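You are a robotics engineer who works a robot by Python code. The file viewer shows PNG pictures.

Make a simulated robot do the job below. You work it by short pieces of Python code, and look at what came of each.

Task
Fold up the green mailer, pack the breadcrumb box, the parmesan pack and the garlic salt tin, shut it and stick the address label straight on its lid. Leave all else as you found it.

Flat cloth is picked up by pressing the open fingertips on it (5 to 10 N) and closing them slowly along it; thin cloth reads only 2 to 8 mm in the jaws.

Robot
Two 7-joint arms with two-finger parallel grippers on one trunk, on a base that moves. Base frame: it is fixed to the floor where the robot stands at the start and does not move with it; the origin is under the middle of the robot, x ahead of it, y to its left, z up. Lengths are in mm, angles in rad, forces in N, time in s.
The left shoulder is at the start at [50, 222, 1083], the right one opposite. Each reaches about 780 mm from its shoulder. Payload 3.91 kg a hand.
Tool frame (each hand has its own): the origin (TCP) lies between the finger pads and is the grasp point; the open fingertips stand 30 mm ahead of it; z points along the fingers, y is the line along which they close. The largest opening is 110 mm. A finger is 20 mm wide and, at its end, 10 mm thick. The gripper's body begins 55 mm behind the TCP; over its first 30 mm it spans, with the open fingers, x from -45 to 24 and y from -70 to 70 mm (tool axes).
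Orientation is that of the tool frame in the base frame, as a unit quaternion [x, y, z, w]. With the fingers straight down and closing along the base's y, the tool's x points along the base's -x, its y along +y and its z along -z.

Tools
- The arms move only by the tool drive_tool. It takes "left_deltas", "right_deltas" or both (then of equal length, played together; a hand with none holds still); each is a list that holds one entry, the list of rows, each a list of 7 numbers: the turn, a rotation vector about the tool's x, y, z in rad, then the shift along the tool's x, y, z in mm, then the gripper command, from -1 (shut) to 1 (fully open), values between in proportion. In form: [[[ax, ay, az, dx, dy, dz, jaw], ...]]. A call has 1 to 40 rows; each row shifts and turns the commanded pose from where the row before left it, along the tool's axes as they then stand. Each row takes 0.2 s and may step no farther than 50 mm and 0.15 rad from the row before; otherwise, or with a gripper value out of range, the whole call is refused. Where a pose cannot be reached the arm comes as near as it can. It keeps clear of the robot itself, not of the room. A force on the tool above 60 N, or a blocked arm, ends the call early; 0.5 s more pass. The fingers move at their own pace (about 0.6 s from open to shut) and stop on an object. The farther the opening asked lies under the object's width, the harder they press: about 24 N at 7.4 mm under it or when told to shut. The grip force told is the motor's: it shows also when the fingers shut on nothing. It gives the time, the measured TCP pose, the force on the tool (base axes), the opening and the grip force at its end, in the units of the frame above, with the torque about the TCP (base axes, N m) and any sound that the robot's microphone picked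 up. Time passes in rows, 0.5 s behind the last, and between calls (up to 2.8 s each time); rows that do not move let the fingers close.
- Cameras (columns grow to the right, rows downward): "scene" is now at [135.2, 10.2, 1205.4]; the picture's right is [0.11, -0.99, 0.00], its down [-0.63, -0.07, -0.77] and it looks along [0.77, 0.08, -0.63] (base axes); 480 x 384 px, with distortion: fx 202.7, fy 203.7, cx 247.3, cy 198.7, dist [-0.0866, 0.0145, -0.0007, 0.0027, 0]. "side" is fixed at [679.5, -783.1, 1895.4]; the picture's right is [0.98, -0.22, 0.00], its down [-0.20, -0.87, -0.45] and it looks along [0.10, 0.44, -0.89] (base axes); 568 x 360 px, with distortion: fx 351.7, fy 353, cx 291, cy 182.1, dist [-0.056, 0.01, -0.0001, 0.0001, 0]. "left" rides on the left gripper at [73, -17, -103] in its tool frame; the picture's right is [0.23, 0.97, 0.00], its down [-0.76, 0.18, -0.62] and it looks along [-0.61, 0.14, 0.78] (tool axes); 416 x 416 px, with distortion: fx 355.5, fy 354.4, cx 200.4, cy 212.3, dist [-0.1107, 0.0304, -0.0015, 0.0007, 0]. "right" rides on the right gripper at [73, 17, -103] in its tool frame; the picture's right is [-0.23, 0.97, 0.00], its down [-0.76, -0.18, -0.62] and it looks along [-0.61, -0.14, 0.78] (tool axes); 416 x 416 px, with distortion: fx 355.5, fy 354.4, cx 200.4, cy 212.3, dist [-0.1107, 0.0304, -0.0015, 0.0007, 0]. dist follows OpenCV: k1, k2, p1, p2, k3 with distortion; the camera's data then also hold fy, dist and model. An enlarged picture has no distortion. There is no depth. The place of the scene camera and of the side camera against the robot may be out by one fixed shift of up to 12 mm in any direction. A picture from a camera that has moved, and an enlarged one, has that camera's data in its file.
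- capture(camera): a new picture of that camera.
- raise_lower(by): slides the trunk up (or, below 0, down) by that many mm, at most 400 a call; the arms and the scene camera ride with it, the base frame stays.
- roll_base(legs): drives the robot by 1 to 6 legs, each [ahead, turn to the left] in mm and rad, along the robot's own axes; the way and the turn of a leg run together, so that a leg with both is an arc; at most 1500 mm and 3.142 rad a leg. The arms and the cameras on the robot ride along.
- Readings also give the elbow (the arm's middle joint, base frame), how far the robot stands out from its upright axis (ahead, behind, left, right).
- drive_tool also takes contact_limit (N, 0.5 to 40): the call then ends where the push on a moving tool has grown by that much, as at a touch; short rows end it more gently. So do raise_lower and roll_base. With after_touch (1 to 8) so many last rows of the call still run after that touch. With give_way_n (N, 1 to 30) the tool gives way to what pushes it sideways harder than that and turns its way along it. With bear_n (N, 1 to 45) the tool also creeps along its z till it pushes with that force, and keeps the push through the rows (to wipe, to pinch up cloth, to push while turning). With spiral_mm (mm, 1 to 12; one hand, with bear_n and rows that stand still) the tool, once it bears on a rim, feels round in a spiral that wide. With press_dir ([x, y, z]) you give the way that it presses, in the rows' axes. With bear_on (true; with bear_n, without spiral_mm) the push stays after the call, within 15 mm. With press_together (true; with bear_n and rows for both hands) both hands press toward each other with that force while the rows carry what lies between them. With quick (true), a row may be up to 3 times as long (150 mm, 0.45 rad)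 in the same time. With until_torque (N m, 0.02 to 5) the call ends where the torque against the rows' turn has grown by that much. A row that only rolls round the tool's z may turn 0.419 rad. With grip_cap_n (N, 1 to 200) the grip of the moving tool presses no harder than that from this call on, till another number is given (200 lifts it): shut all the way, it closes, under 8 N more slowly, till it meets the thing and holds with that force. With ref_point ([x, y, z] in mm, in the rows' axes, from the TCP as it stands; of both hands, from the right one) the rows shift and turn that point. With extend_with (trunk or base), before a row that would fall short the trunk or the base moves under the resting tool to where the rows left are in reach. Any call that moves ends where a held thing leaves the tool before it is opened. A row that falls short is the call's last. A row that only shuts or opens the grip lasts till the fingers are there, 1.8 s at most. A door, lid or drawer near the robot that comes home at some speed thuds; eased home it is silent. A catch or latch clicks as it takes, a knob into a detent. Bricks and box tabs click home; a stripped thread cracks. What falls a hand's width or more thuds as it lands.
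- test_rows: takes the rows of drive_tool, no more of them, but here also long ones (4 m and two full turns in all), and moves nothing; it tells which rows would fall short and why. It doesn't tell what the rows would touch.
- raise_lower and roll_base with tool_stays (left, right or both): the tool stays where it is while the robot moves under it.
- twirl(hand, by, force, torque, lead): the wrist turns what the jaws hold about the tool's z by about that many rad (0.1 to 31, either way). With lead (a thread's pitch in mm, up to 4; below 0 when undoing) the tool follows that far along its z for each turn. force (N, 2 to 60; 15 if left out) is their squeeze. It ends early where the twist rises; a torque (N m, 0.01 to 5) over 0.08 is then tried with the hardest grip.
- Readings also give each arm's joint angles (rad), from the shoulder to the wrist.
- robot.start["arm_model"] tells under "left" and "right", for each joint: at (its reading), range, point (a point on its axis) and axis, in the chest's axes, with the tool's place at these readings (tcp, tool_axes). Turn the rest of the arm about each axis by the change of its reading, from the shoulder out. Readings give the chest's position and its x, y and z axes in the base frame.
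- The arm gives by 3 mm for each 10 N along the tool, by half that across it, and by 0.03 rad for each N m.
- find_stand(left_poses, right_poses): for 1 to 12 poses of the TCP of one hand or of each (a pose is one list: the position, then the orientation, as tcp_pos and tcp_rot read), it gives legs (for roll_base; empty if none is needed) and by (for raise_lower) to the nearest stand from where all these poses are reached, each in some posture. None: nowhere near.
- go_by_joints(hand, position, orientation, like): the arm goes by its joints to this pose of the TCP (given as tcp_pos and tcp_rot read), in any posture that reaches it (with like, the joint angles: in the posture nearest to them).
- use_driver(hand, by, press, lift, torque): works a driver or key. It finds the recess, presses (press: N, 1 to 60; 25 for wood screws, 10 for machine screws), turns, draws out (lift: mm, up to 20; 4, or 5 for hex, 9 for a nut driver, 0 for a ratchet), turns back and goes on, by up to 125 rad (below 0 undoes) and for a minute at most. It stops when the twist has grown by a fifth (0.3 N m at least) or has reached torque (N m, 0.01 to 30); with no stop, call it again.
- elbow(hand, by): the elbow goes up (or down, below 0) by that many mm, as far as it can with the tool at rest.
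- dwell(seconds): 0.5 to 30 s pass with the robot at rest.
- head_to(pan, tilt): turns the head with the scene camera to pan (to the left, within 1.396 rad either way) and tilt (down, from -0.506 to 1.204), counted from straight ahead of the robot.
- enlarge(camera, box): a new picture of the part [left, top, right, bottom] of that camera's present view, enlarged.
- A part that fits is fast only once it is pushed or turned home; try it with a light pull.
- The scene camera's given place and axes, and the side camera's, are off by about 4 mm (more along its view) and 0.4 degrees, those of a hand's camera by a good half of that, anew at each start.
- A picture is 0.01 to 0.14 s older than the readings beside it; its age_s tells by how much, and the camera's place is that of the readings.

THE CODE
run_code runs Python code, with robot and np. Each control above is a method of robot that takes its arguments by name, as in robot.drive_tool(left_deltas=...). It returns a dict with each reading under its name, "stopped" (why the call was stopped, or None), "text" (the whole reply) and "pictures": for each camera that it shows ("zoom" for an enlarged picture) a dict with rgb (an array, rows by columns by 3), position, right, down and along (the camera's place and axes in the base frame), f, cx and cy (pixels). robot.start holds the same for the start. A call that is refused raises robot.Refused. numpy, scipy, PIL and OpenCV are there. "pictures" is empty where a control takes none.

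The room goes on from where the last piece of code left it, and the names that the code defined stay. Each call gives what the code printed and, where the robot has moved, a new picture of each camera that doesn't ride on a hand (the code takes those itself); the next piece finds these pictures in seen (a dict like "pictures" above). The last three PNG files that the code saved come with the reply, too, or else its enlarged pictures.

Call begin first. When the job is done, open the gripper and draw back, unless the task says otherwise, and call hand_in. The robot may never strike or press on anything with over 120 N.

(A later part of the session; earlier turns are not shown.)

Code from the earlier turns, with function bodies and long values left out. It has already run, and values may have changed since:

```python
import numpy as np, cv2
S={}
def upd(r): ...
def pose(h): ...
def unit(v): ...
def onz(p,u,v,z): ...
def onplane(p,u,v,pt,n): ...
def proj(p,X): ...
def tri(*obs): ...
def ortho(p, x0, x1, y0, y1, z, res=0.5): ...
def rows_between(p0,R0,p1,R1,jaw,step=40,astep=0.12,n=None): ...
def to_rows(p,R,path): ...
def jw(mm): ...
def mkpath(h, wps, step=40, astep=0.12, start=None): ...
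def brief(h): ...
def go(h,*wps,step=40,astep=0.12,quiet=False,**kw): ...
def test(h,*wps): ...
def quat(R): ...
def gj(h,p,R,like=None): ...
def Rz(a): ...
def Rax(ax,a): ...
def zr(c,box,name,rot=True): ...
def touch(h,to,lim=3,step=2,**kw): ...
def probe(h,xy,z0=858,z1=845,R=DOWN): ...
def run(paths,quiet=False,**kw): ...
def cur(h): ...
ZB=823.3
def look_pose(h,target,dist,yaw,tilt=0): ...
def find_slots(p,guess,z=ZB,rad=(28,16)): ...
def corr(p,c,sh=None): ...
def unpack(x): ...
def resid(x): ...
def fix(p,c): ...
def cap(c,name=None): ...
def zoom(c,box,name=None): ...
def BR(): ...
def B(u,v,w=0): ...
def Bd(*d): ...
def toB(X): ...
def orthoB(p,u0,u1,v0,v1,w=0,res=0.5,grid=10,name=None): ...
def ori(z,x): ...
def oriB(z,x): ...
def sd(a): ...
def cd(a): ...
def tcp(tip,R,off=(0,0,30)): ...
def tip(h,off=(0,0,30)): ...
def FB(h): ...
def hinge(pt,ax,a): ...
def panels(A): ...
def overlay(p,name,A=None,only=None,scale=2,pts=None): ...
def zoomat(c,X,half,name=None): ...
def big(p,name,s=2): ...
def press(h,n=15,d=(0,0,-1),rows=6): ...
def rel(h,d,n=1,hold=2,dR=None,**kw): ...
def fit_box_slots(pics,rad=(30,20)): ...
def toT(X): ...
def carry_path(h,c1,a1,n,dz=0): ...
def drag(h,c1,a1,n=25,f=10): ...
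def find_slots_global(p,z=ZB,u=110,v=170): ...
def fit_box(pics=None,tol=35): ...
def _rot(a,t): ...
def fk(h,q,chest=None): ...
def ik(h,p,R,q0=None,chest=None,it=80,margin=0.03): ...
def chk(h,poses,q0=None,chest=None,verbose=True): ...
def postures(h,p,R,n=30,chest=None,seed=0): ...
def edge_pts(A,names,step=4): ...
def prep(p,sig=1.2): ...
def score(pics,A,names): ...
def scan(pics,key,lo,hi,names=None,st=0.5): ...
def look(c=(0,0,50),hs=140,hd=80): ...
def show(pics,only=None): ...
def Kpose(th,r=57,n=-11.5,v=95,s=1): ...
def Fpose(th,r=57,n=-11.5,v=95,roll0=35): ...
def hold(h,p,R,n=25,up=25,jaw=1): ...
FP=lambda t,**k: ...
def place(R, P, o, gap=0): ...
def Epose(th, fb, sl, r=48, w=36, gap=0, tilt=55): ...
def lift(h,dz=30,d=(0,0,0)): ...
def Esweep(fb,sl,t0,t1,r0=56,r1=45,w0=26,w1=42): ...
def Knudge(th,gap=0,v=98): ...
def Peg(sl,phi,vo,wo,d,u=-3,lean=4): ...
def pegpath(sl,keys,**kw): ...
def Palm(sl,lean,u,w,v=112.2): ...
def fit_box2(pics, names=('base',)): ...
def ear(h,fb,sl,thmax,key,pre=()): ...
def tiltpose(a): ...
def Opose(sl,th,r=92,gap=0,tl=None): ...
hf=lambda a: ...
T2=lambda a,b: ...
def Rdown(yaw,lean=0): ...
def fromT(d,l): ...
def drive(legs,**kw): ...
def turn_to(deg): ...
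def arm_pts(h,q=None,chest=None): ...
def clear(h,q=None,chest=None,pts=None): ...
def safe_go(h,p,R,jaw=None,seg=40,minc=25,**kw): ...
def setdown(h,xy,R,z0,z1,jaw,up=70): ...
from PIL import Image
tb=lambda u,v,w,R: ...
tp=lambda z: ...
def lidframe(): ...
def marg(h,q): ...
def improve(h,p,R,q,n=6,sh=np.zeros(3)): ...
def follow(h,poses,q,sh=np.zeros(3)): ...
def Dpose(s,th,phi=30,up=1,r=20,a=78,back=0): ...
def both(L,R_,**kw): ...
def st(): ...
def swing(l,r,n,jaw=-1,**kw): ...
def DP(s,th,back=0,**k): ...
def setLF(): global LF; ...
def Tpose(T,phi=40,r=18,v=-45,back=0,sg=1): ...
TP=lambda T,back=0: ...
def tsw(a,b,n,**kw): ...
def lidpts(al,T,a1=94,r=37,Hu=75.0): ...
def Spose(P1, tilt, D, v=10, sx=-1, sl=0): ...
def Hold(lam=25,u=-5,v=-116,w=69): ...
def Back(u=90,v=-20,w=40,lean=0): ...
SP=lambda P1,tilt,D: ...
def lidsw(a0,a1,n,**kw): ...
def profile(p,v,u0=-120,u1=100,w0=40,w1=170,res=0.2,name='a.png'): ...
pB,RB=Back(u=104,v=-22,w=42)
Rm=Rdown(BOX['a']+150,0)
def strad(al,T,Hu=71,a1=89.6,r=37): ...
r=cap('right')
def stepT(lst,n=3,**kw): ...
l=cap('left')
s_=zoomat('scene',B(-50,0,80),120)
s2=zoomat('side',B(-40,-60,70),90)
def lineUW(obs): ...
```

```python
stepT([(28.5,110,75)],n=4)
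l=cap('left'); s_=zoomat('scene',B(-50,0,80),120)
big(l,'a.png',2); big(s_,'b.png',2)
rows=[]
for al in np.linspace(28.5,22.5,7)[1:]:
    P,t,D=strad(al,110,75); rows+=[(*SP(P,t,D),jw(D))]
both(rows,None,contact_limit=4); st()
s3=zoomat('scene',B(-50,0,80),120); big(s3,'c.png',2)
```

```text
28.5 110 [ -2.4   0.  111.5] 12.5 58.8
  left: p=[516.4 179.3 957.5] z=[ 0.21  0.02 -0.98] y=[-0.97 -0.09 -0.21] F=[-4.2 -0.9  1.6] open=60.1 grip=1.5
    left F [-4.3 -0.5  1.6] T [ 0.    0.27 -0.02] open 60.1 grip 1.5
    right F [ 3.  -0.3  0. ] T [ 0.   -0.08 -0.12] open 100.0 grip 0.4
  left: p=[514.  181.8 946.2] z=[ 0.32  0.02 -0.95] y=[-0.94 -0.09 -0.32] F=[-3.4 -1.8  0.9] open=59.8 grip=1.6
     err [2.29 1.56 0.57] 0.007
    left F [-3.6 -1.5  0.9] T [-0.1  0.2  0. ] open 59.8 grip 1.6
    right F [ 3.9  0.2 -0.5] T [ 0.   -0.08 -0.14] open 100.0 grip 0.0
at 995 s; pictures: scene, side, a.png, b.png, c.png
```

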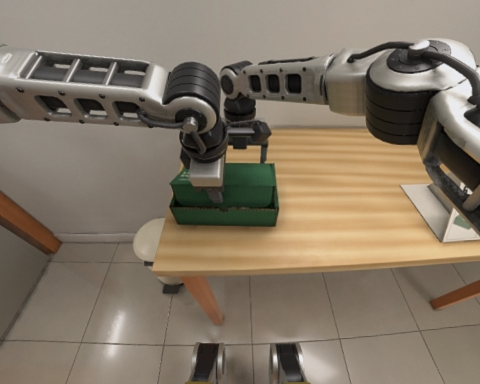

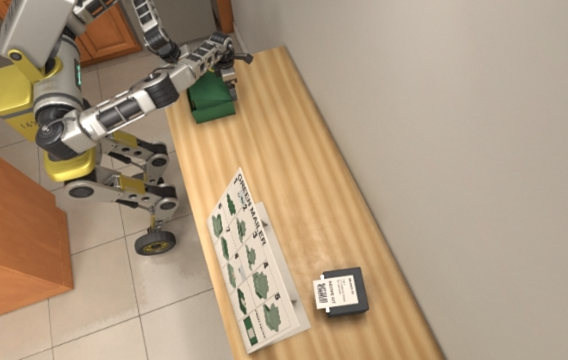

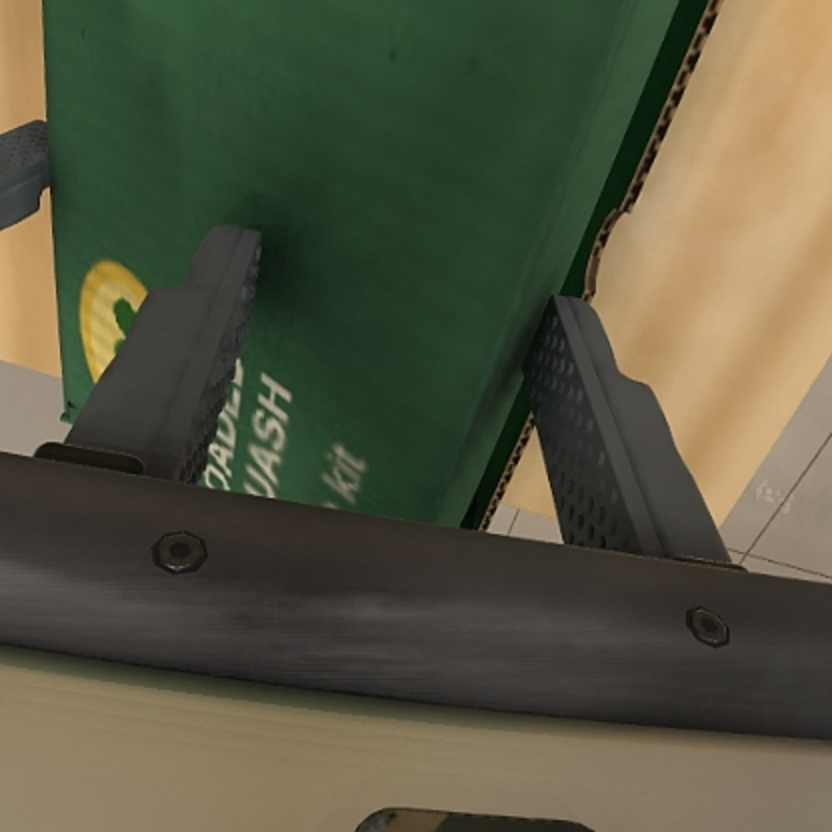

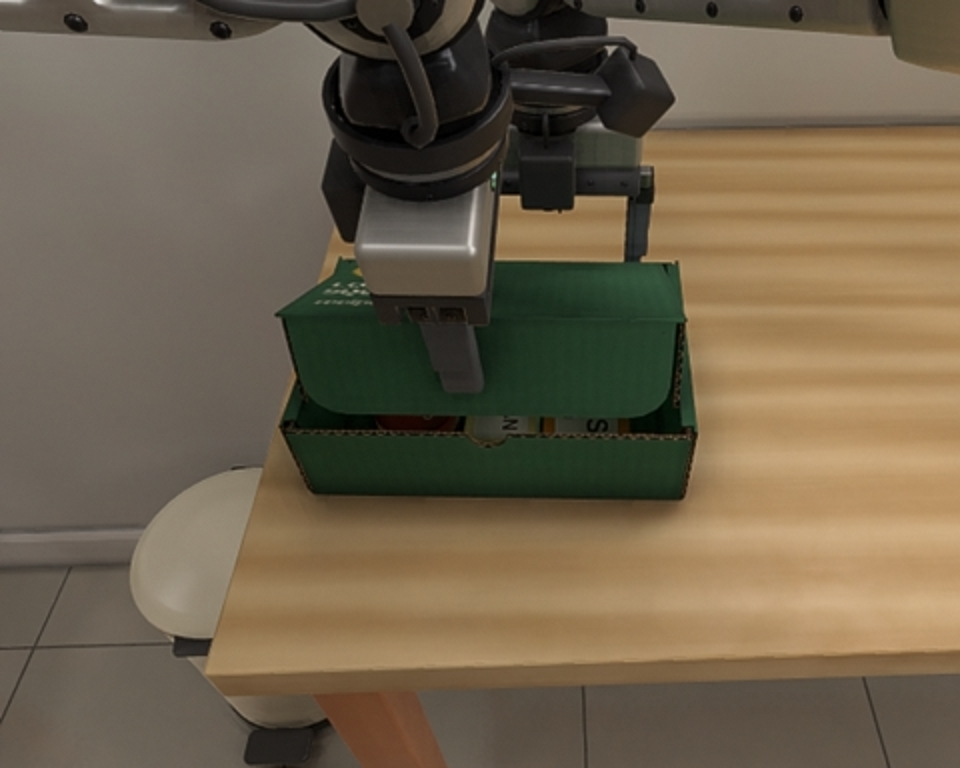

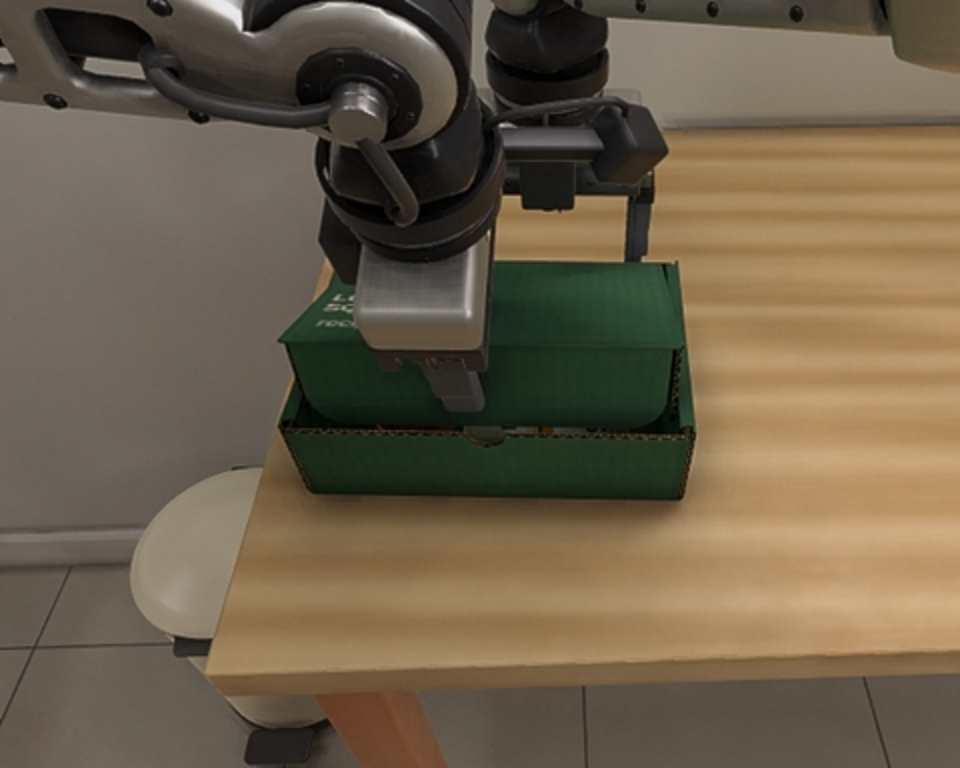

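```python
rows=[]
for al in np.linspace(22.5,17.3,7)[1:]:
    P,t,D=strad(al,110,74); rows+=[(*SP(P,t,D),jw(D))]
both(rows,None,contact_limit=4); st(); print(P,t,D)
l=cap('left'); s3=zoomat('scene',B(-50,0,80),120); s2=zoomat('side',B(-40,-60,70),90)
big(l,'a.png',2); big(s3,'b.png',2); big(s2,'c.png',2)
```

```text
left: p=[507.  180.  932.2] z=[ 0.4   0.04 -0.91] y=[-0.91 -0.09 -0.4 ] F=[-3.   0.3  2.8] open=59.7 grip=1.2
     err [ 0.85  0.28 -2.4 ] 0.005
    left F [-3.   0.6  2.8] T [ 0.    0.15 -0.03] open 59.7 grip 1.2
    right F [ 2.5 -0.4 -0.3] T [ 0.   -0.13 -0.15] open 100.0 grip 0.2
[-10.71   0.    95.62] 23.66355682548262 58.76681766012683
at 997 s; pictures: scene, side, a.png, b.png, c.png
```

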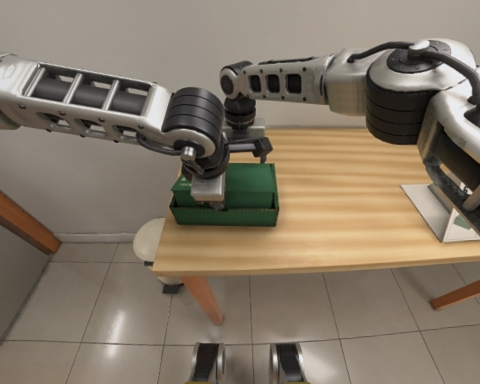

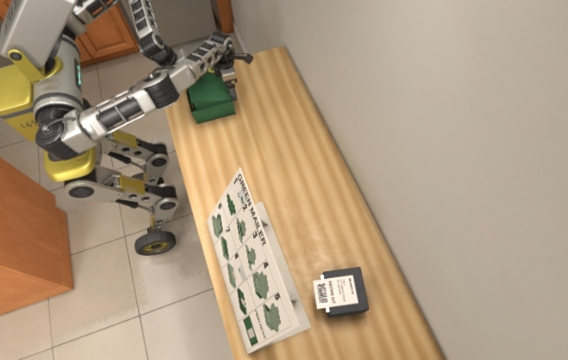

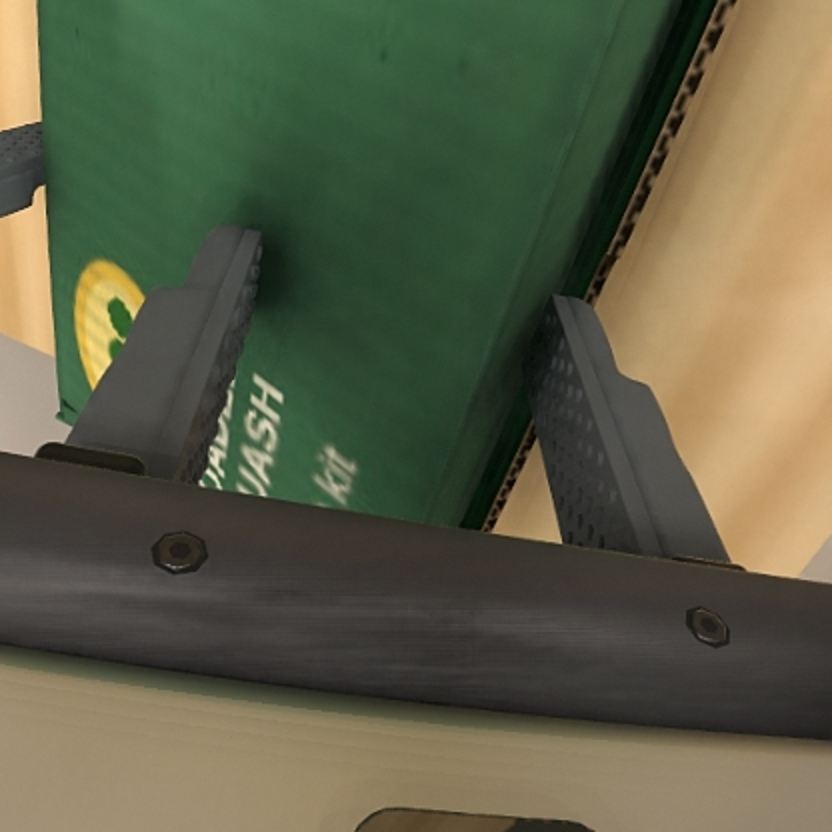

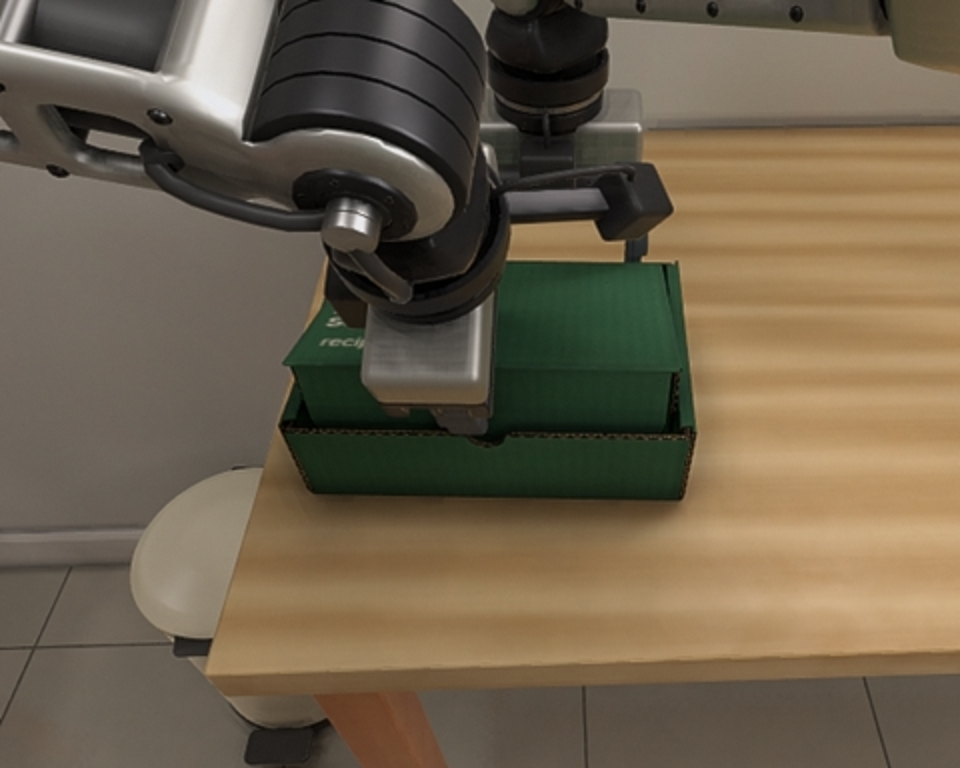

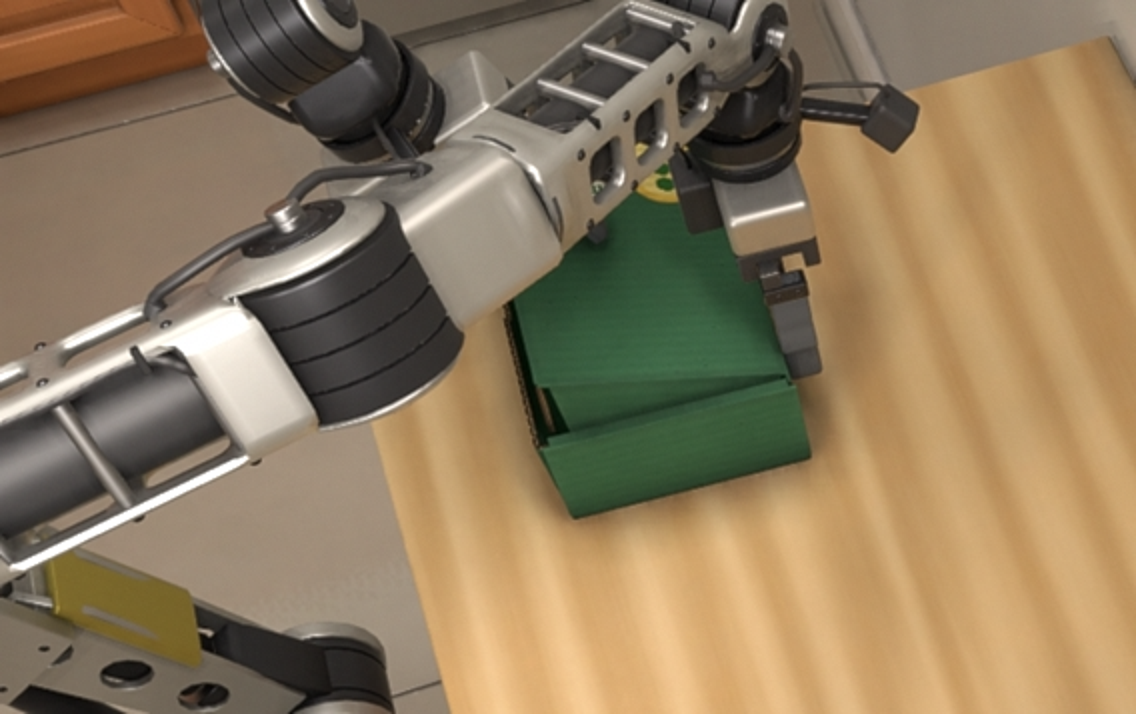

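```python
rows=[]
for t_,D_ in ((21,63),(18,67),(14,72),(9,80),(4,90),(0,100)):
    rows+=[(*SP(P,t_,D_),jw(D_))]*2
both(rows,None); st()
s3=zoomat('scene',B(-50,0,80),120); big(s3,'a.png',2)
LP=lambda al: lidpts(al,90,89.6,37,74)[0]
both([(*SP(LP(al),0,100),jw(100)) for al in np.linspace(17,8,8)[1:]],None,contact_limit=8); st()
both([(*SP(LP(al),0,100),jw(100)) for al in np.linspace(8,0,8)[1:]],None,contact_limit=8); st(); print(tip('left'))
s3=zoomat('scene',B(-50,0,80),120); s2=zoomat('side',B(-40,-60,70),90)
big(s3,'b.png',2); big(s2,'c.png',2)
```

```text
left: p=[495.6 177.9 948.4] z=[ 0.01  0.   -1.  ] y=[-1.   -0.09 -0.01] F=[ 0.7 -0.1 -0.8] open=99.7 grip=0.1
    left F [ 0.7 -0.2 -0.8] T [ 0.01 -0.01  0.  ] open 99.7 grip 0.1
    right F [-0.3  0.  -0.9] T [-0.01  0.   -0.01] open 100.0 grip 0.0
  left: p=[490.6 177.9 937.3] z=[ 0.  0. -1.] y=[-1.   -0.09 -0.  ] F=[-0.8 -0.4  3.7] open=99.3 grip=0.1
     err [-0.94 -0.44  2.46] 0.005
    left F [-0.8 -0.3  3.7] T [-0.02 -0.09 -0.03] open 99.3 grip 0.1
    right F [ 0.9 -0.2  0.1] T [-0.01 -0.03 -0.04] open 100.0 grip 0.1
  left: p=[490.1 180.5 922.2] z=[-0.   -0.01 -1.  ] y=[-1.   -0.09  0.  ] F=[1.4 0.9 2. ] open=100.1 grip=0.4
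    left F [1.5 0.8 2. ] T [ 0.02 -0.18  0.01] open 100.1 grip 0.4
    right F [-0.3  0.7  0.4] T [-0.03 -0.01  0.  ] open 100.0 grip 0.0
[-65.66  14.12  68.9 ]
at 1003 s; pictures: scene, side, a.png, b.png, c.png
```

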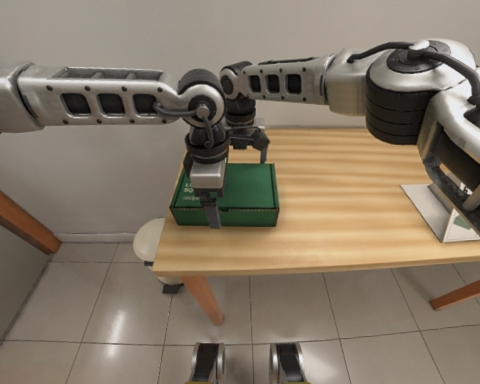

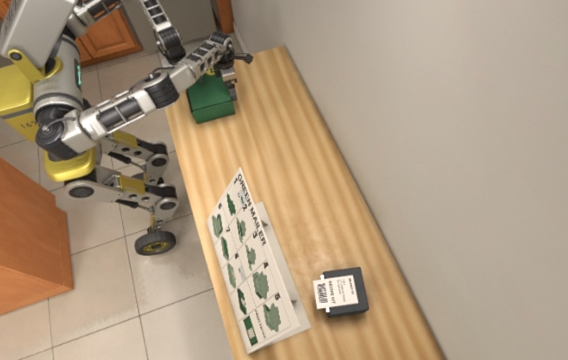

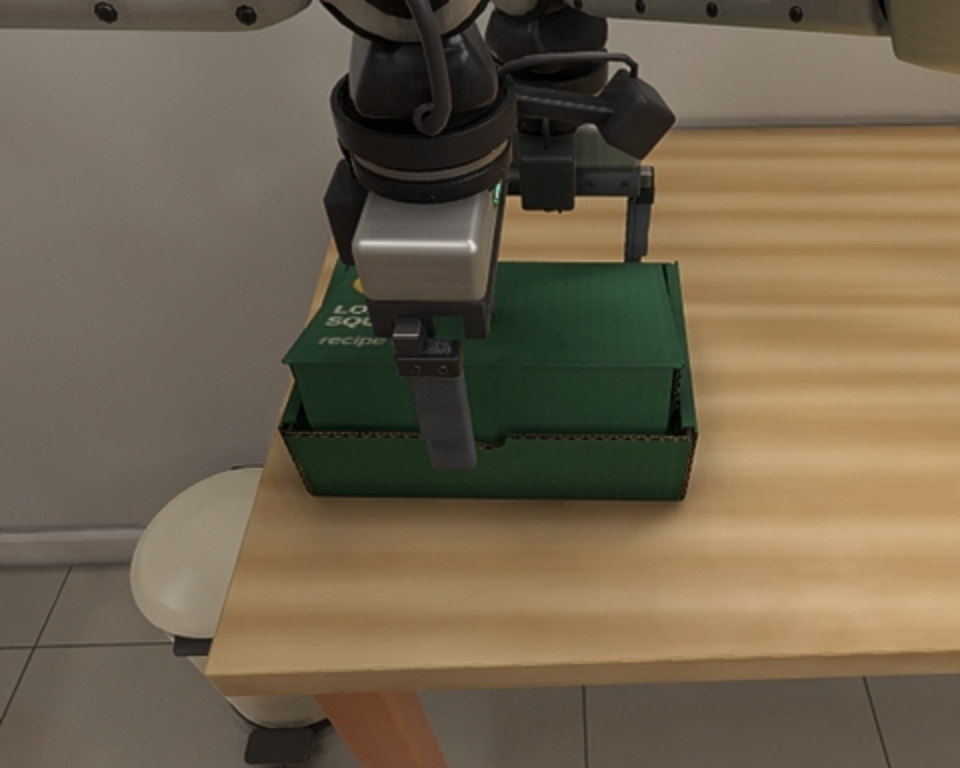

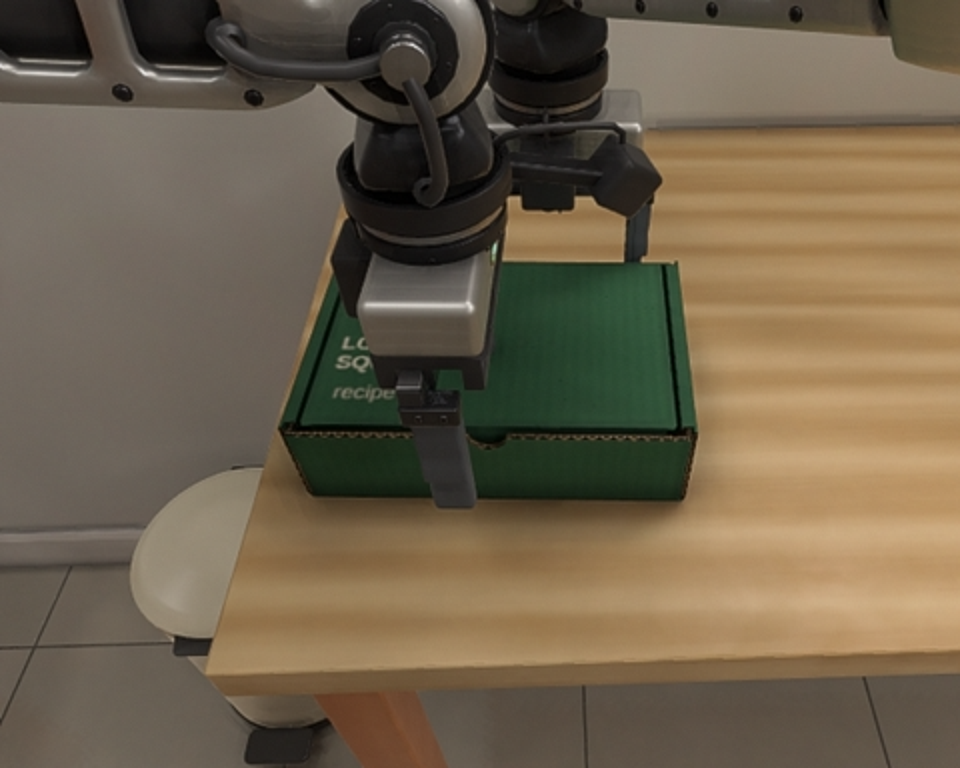

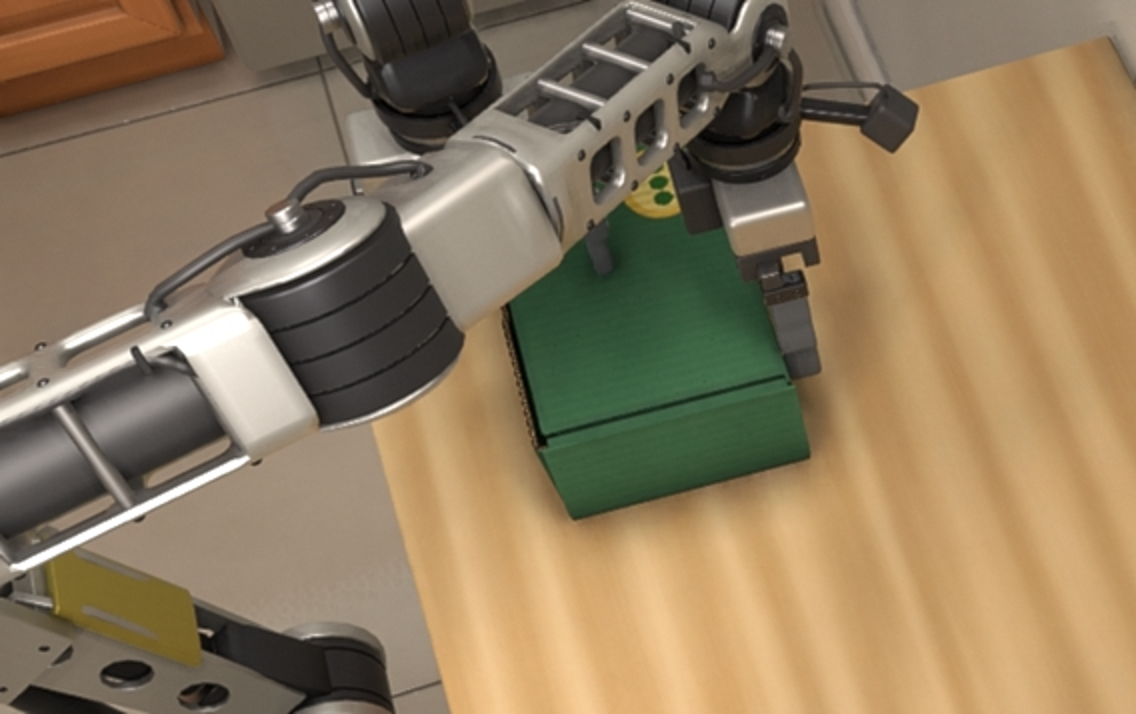

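```python
p,R_=pose('left')
go('left',(p+[0,0,-7],R_,jw(100)),step=0.7,contact_limit=6); print(tip('left'),FB('left'))
l0=cap('left')
p,R_=pose('left')
go('left',(p+[0,0,25],R_,jw(100)),step=5,quiet=True)
go('right',(tcp(B(110,-40,50),RB),RB,jw(100)),(tcp(B(112,-140,110),RB),RB,jw(100)),step=15,quiet=True)
Rl=Rdown(50,12)
go('left',(tb(-60,200,150,Rl),Rl,jw(100)),step=25)
Rv=oriB((0,0.62,-0.78),(0,-0.78,-0.62))
go('right',(tcp(B(60,-220,140),Rm),Rm,jw(110)),(B(-15,-200,120),Rv,jw(110)),step=25,astep=0.1)
r=cap('right'); s3=zoomat('scene',B(-20,0,60),120); s2=zoomat('side',B(0,0,50),110)
big(r,'a.png',2); big(s3,'b.png',2); big(s2,'c.png',2)
```

```text
>> stopped in row 9 (left hand): the force on the tool changed by as much as was asked; the commanded pose now lies on the row's line, as far along as the tool got
  left: p=[489.5 179.7 919.7] z=[ 0. -0. -1.] y=[-1.  -0.1 -0. ] F=[0.3 0.9 1.4] open=99.8 grip=0.1
     err [-0.6 -0.8  4.5] 0.007
[-66.12  13.41  66.4 ] [0.38 0.87 1.4 ]
  left: p=[ 477.4  359.8 1002. ] z=[ 0.13  0.16 -0.98] y=[-0.76  0.65 -0.  ] F=[ 0.4  0.1 -0.1] open=99.7 grip=0.0
     err [ 3.23 -1.34 -0.64] 0.004
  right: p=[559.5 -28.6 942.3] z=[-0.05  0.63 -0.78] y=[-1.   -0.09 -0.  ] F=[0.  0.3 0. ] open=109.8 grip=0.1
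at 1016 s; pictures: scene, side, a.png, b.png, c.png
```

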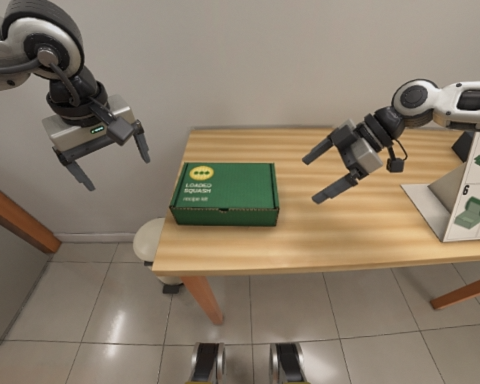

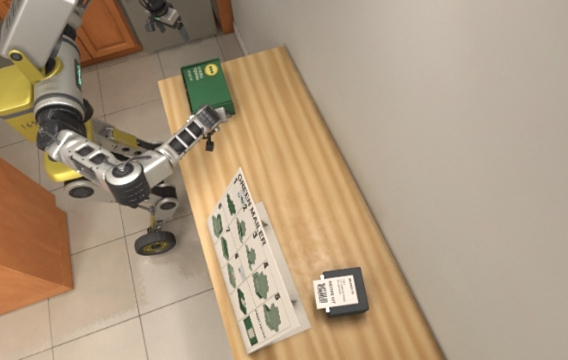

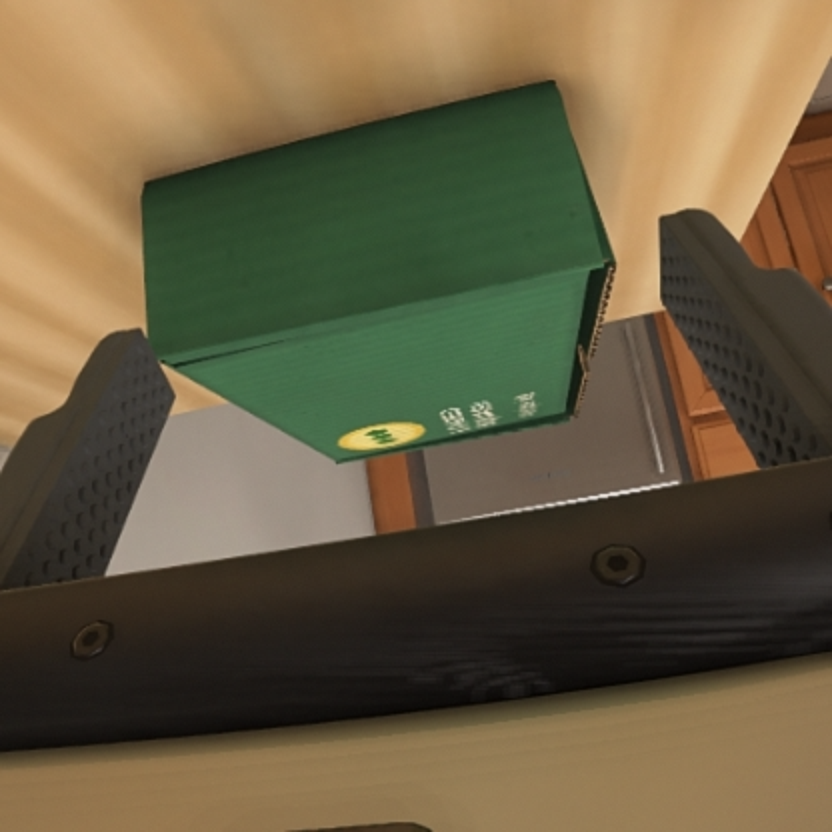

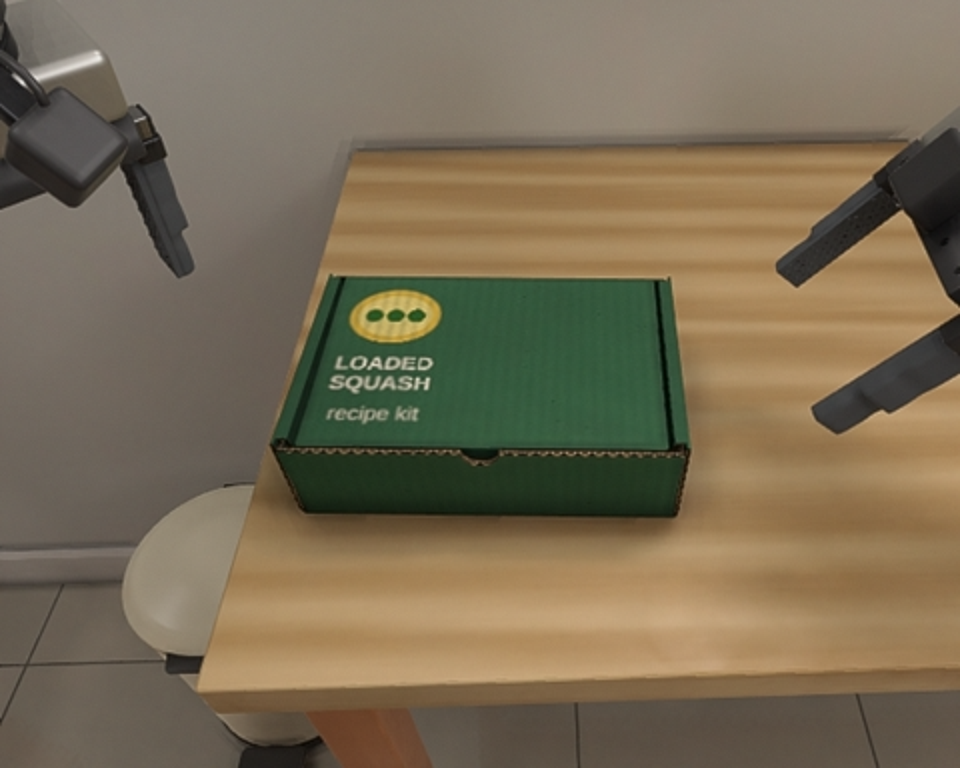

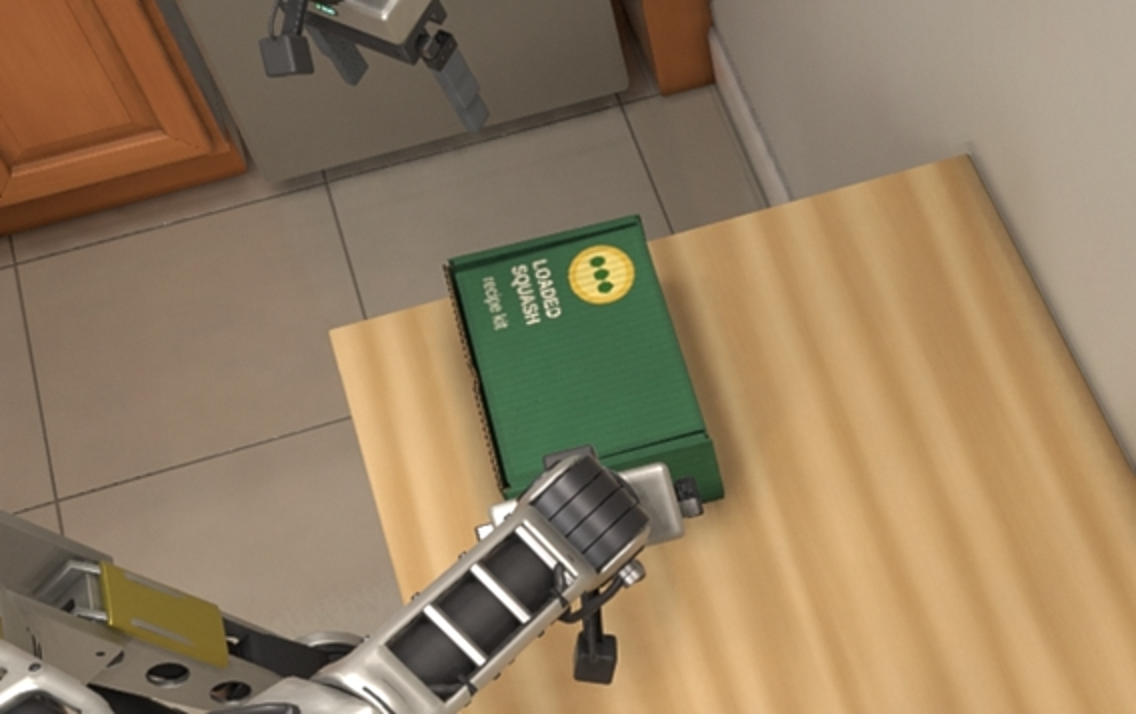

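```python
z1=zoomat('side',np.array([760,-660,870.]),170); big(z1,'a.png',2)
z2=zoomat('side',np.array([800,-650,890.]),70); big(z2,'b.png',2)
z3=zoomat('side',np.array([590,-700,900.]),110); big(z3,'c.png',2)
print(S['robot x, y, heading'],S['stands out'],S['chest position'])
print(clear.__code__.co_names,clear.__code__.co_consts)
```

```text
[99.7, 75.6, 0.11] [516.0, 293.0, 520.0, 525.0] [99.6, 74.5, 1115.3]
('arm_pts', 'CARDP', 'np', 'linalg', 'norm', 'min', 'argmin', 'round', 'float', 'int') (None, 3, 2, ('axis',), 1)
at 1016 s; pictures: a.png, b.png, c.png
```

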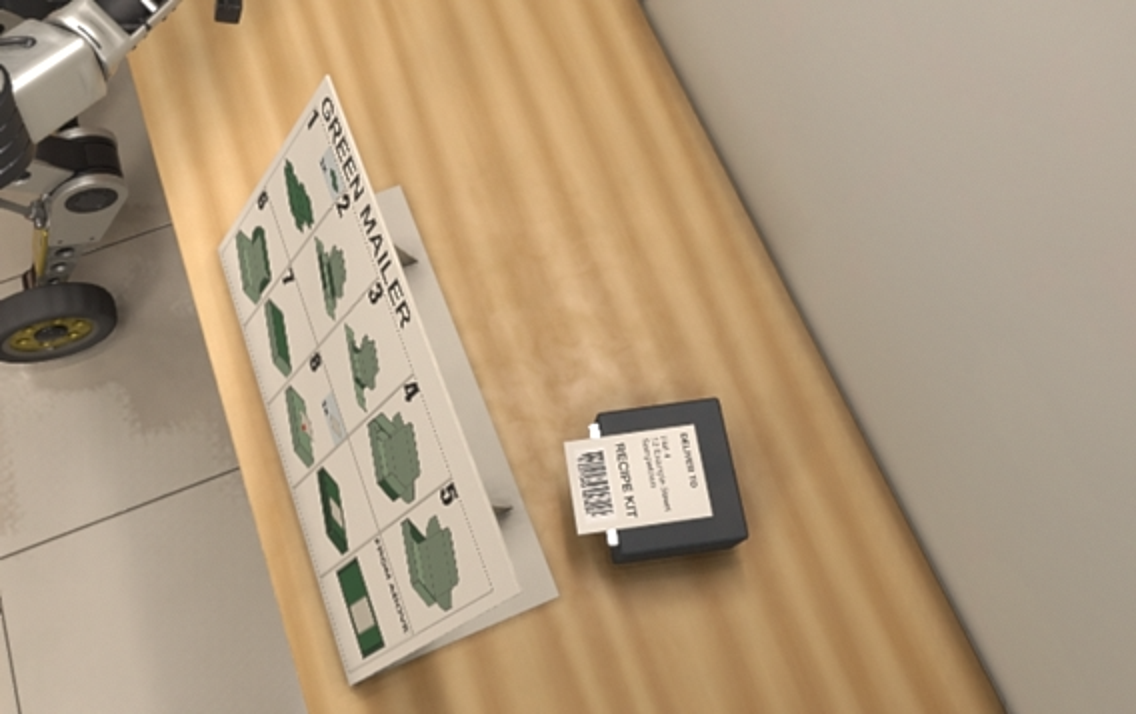

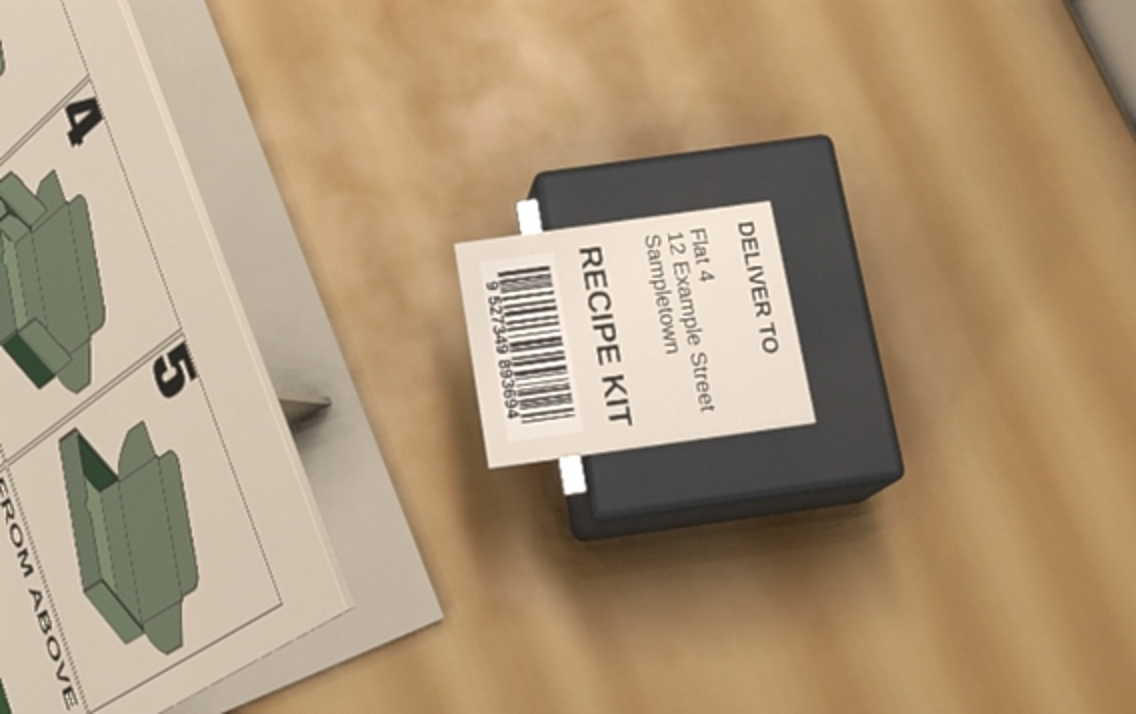

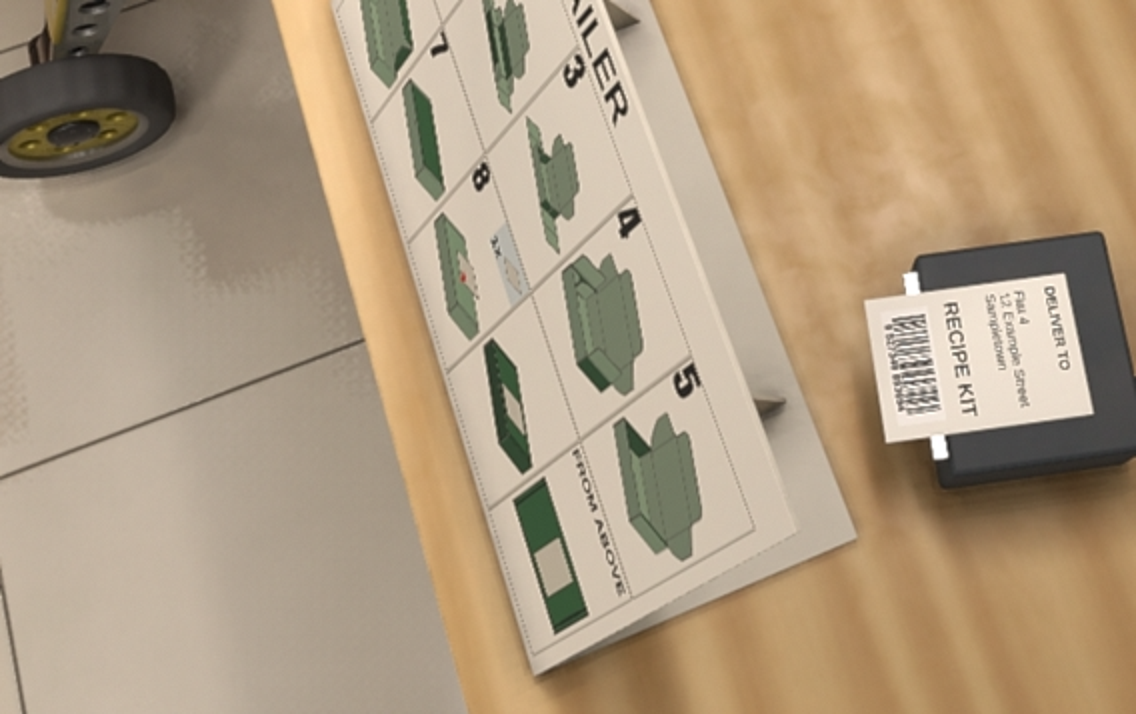

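```python
import cv2
def rect(p,O,ex,ey,x0,x1,y0,y1,res,name):
    X,Y=np.meshgrid(np.arange(x0,x1,res),np.arange(y1,y0,-res))
    P_=O+X.reshape(-1,1)*ex+Y.reshape(-1,1)*ey
    uv=np.array(proj(p,P_)).reshape(X.shape+(2,)).astype(np.float32)
    im=cv2.remap(np.ascontiguousarray(p['rgb']),uv[...,0],uv[...,1],cv2.INTER_CUBIC)
    Image.fromarray(im).save(name); return im
O=np.array([490,-337,823.]); ex=np.array([64,-410,0.]); ex/=np.linalg.norm(ex); ey=np.array([147,22,262.]); ey/=np.linalg.norm(ey)
z4=zoomat('side',O+ex*300+ey*60,75)
rect(z4,O,ex,ey,170,420,0,140,0.22,'a.png')
robot.head_to(pan=-0.9,tilt=0.45); upd(robot.dwell(seconds=0.5))
z5=zoomat('scene',O+ex*300+ey*60,90); rect(z5,O,ex,ey,170,420,0,140,0.22,'b.png')
```

```text
at 1018 s; pictures: scene, side, a.png, b.png
```

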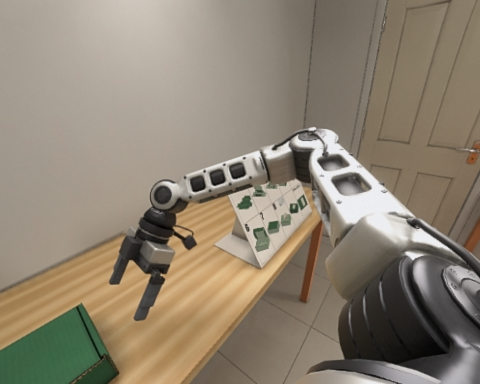

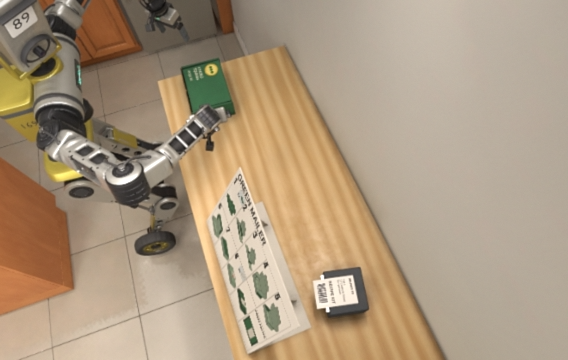

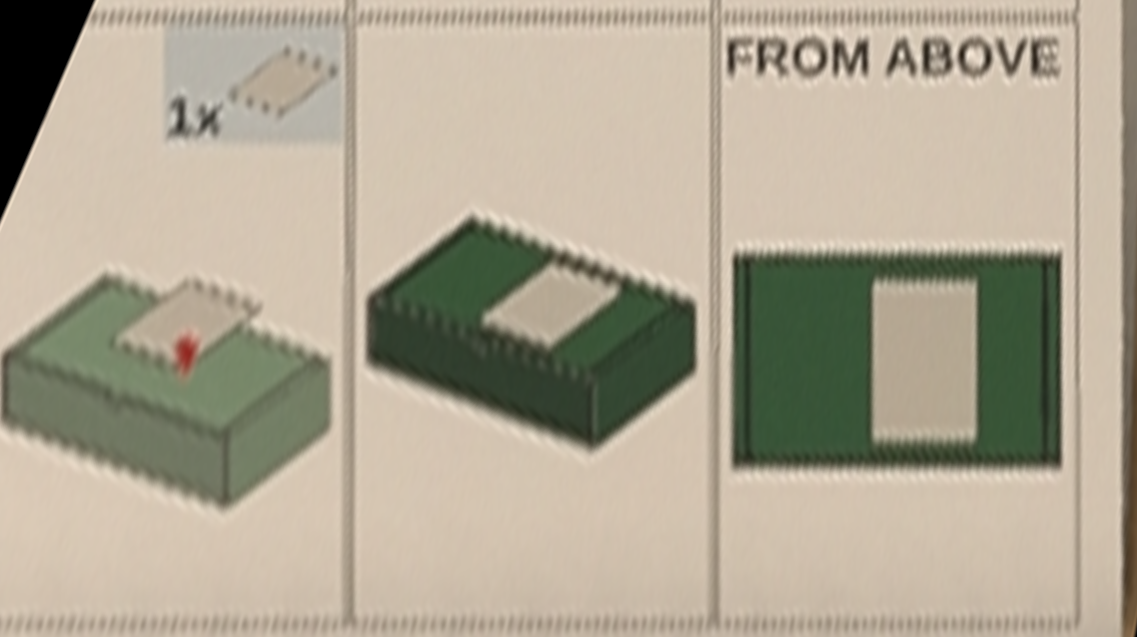

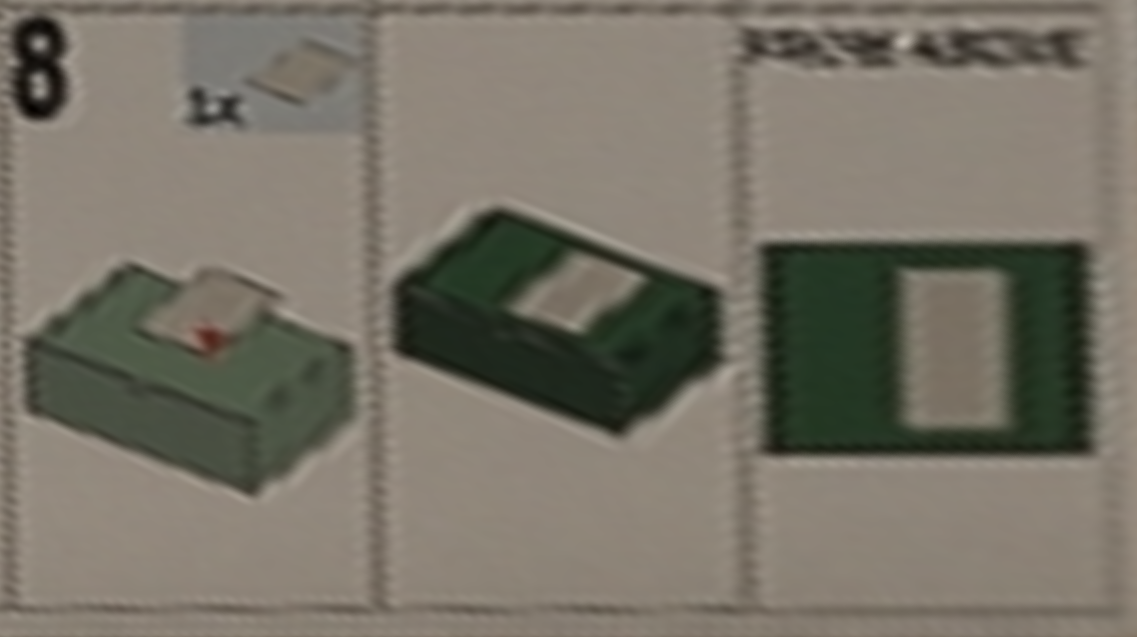

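```python
q=cap('side'); big(q,'a.png',2)
robot.head_to(pan=-1.39,tilt=0.75); upd(robot.dwell(seconds=0.5))
s_=cap('scene'); big(s_,'b.png',2)
for nm,(x,y,z_) in {'cab corner floor':(147,578,0),'cab top':(134,420,0),'cab floor2':(0,628,0)}.items():
    X=onz(q,x/2,y/2,z_); print(nm,X.round(0),toT(X).round(0))
print(toT(np.array([99.7,75.6,0])),toT(np.array([186,-785,0])))
```

```text
cab corner floor [-403. -224.    0.] [-830. -414.]
cab top [-463.  254.    0.] [-822.   68.]
cab floor2 [-794. -276.    0.] [-1224.  -410.]
[-289.67 -187.96] [ -325.49 -1052.13]
at 1020 s; pictures: scene, side, a.png, b.png
```

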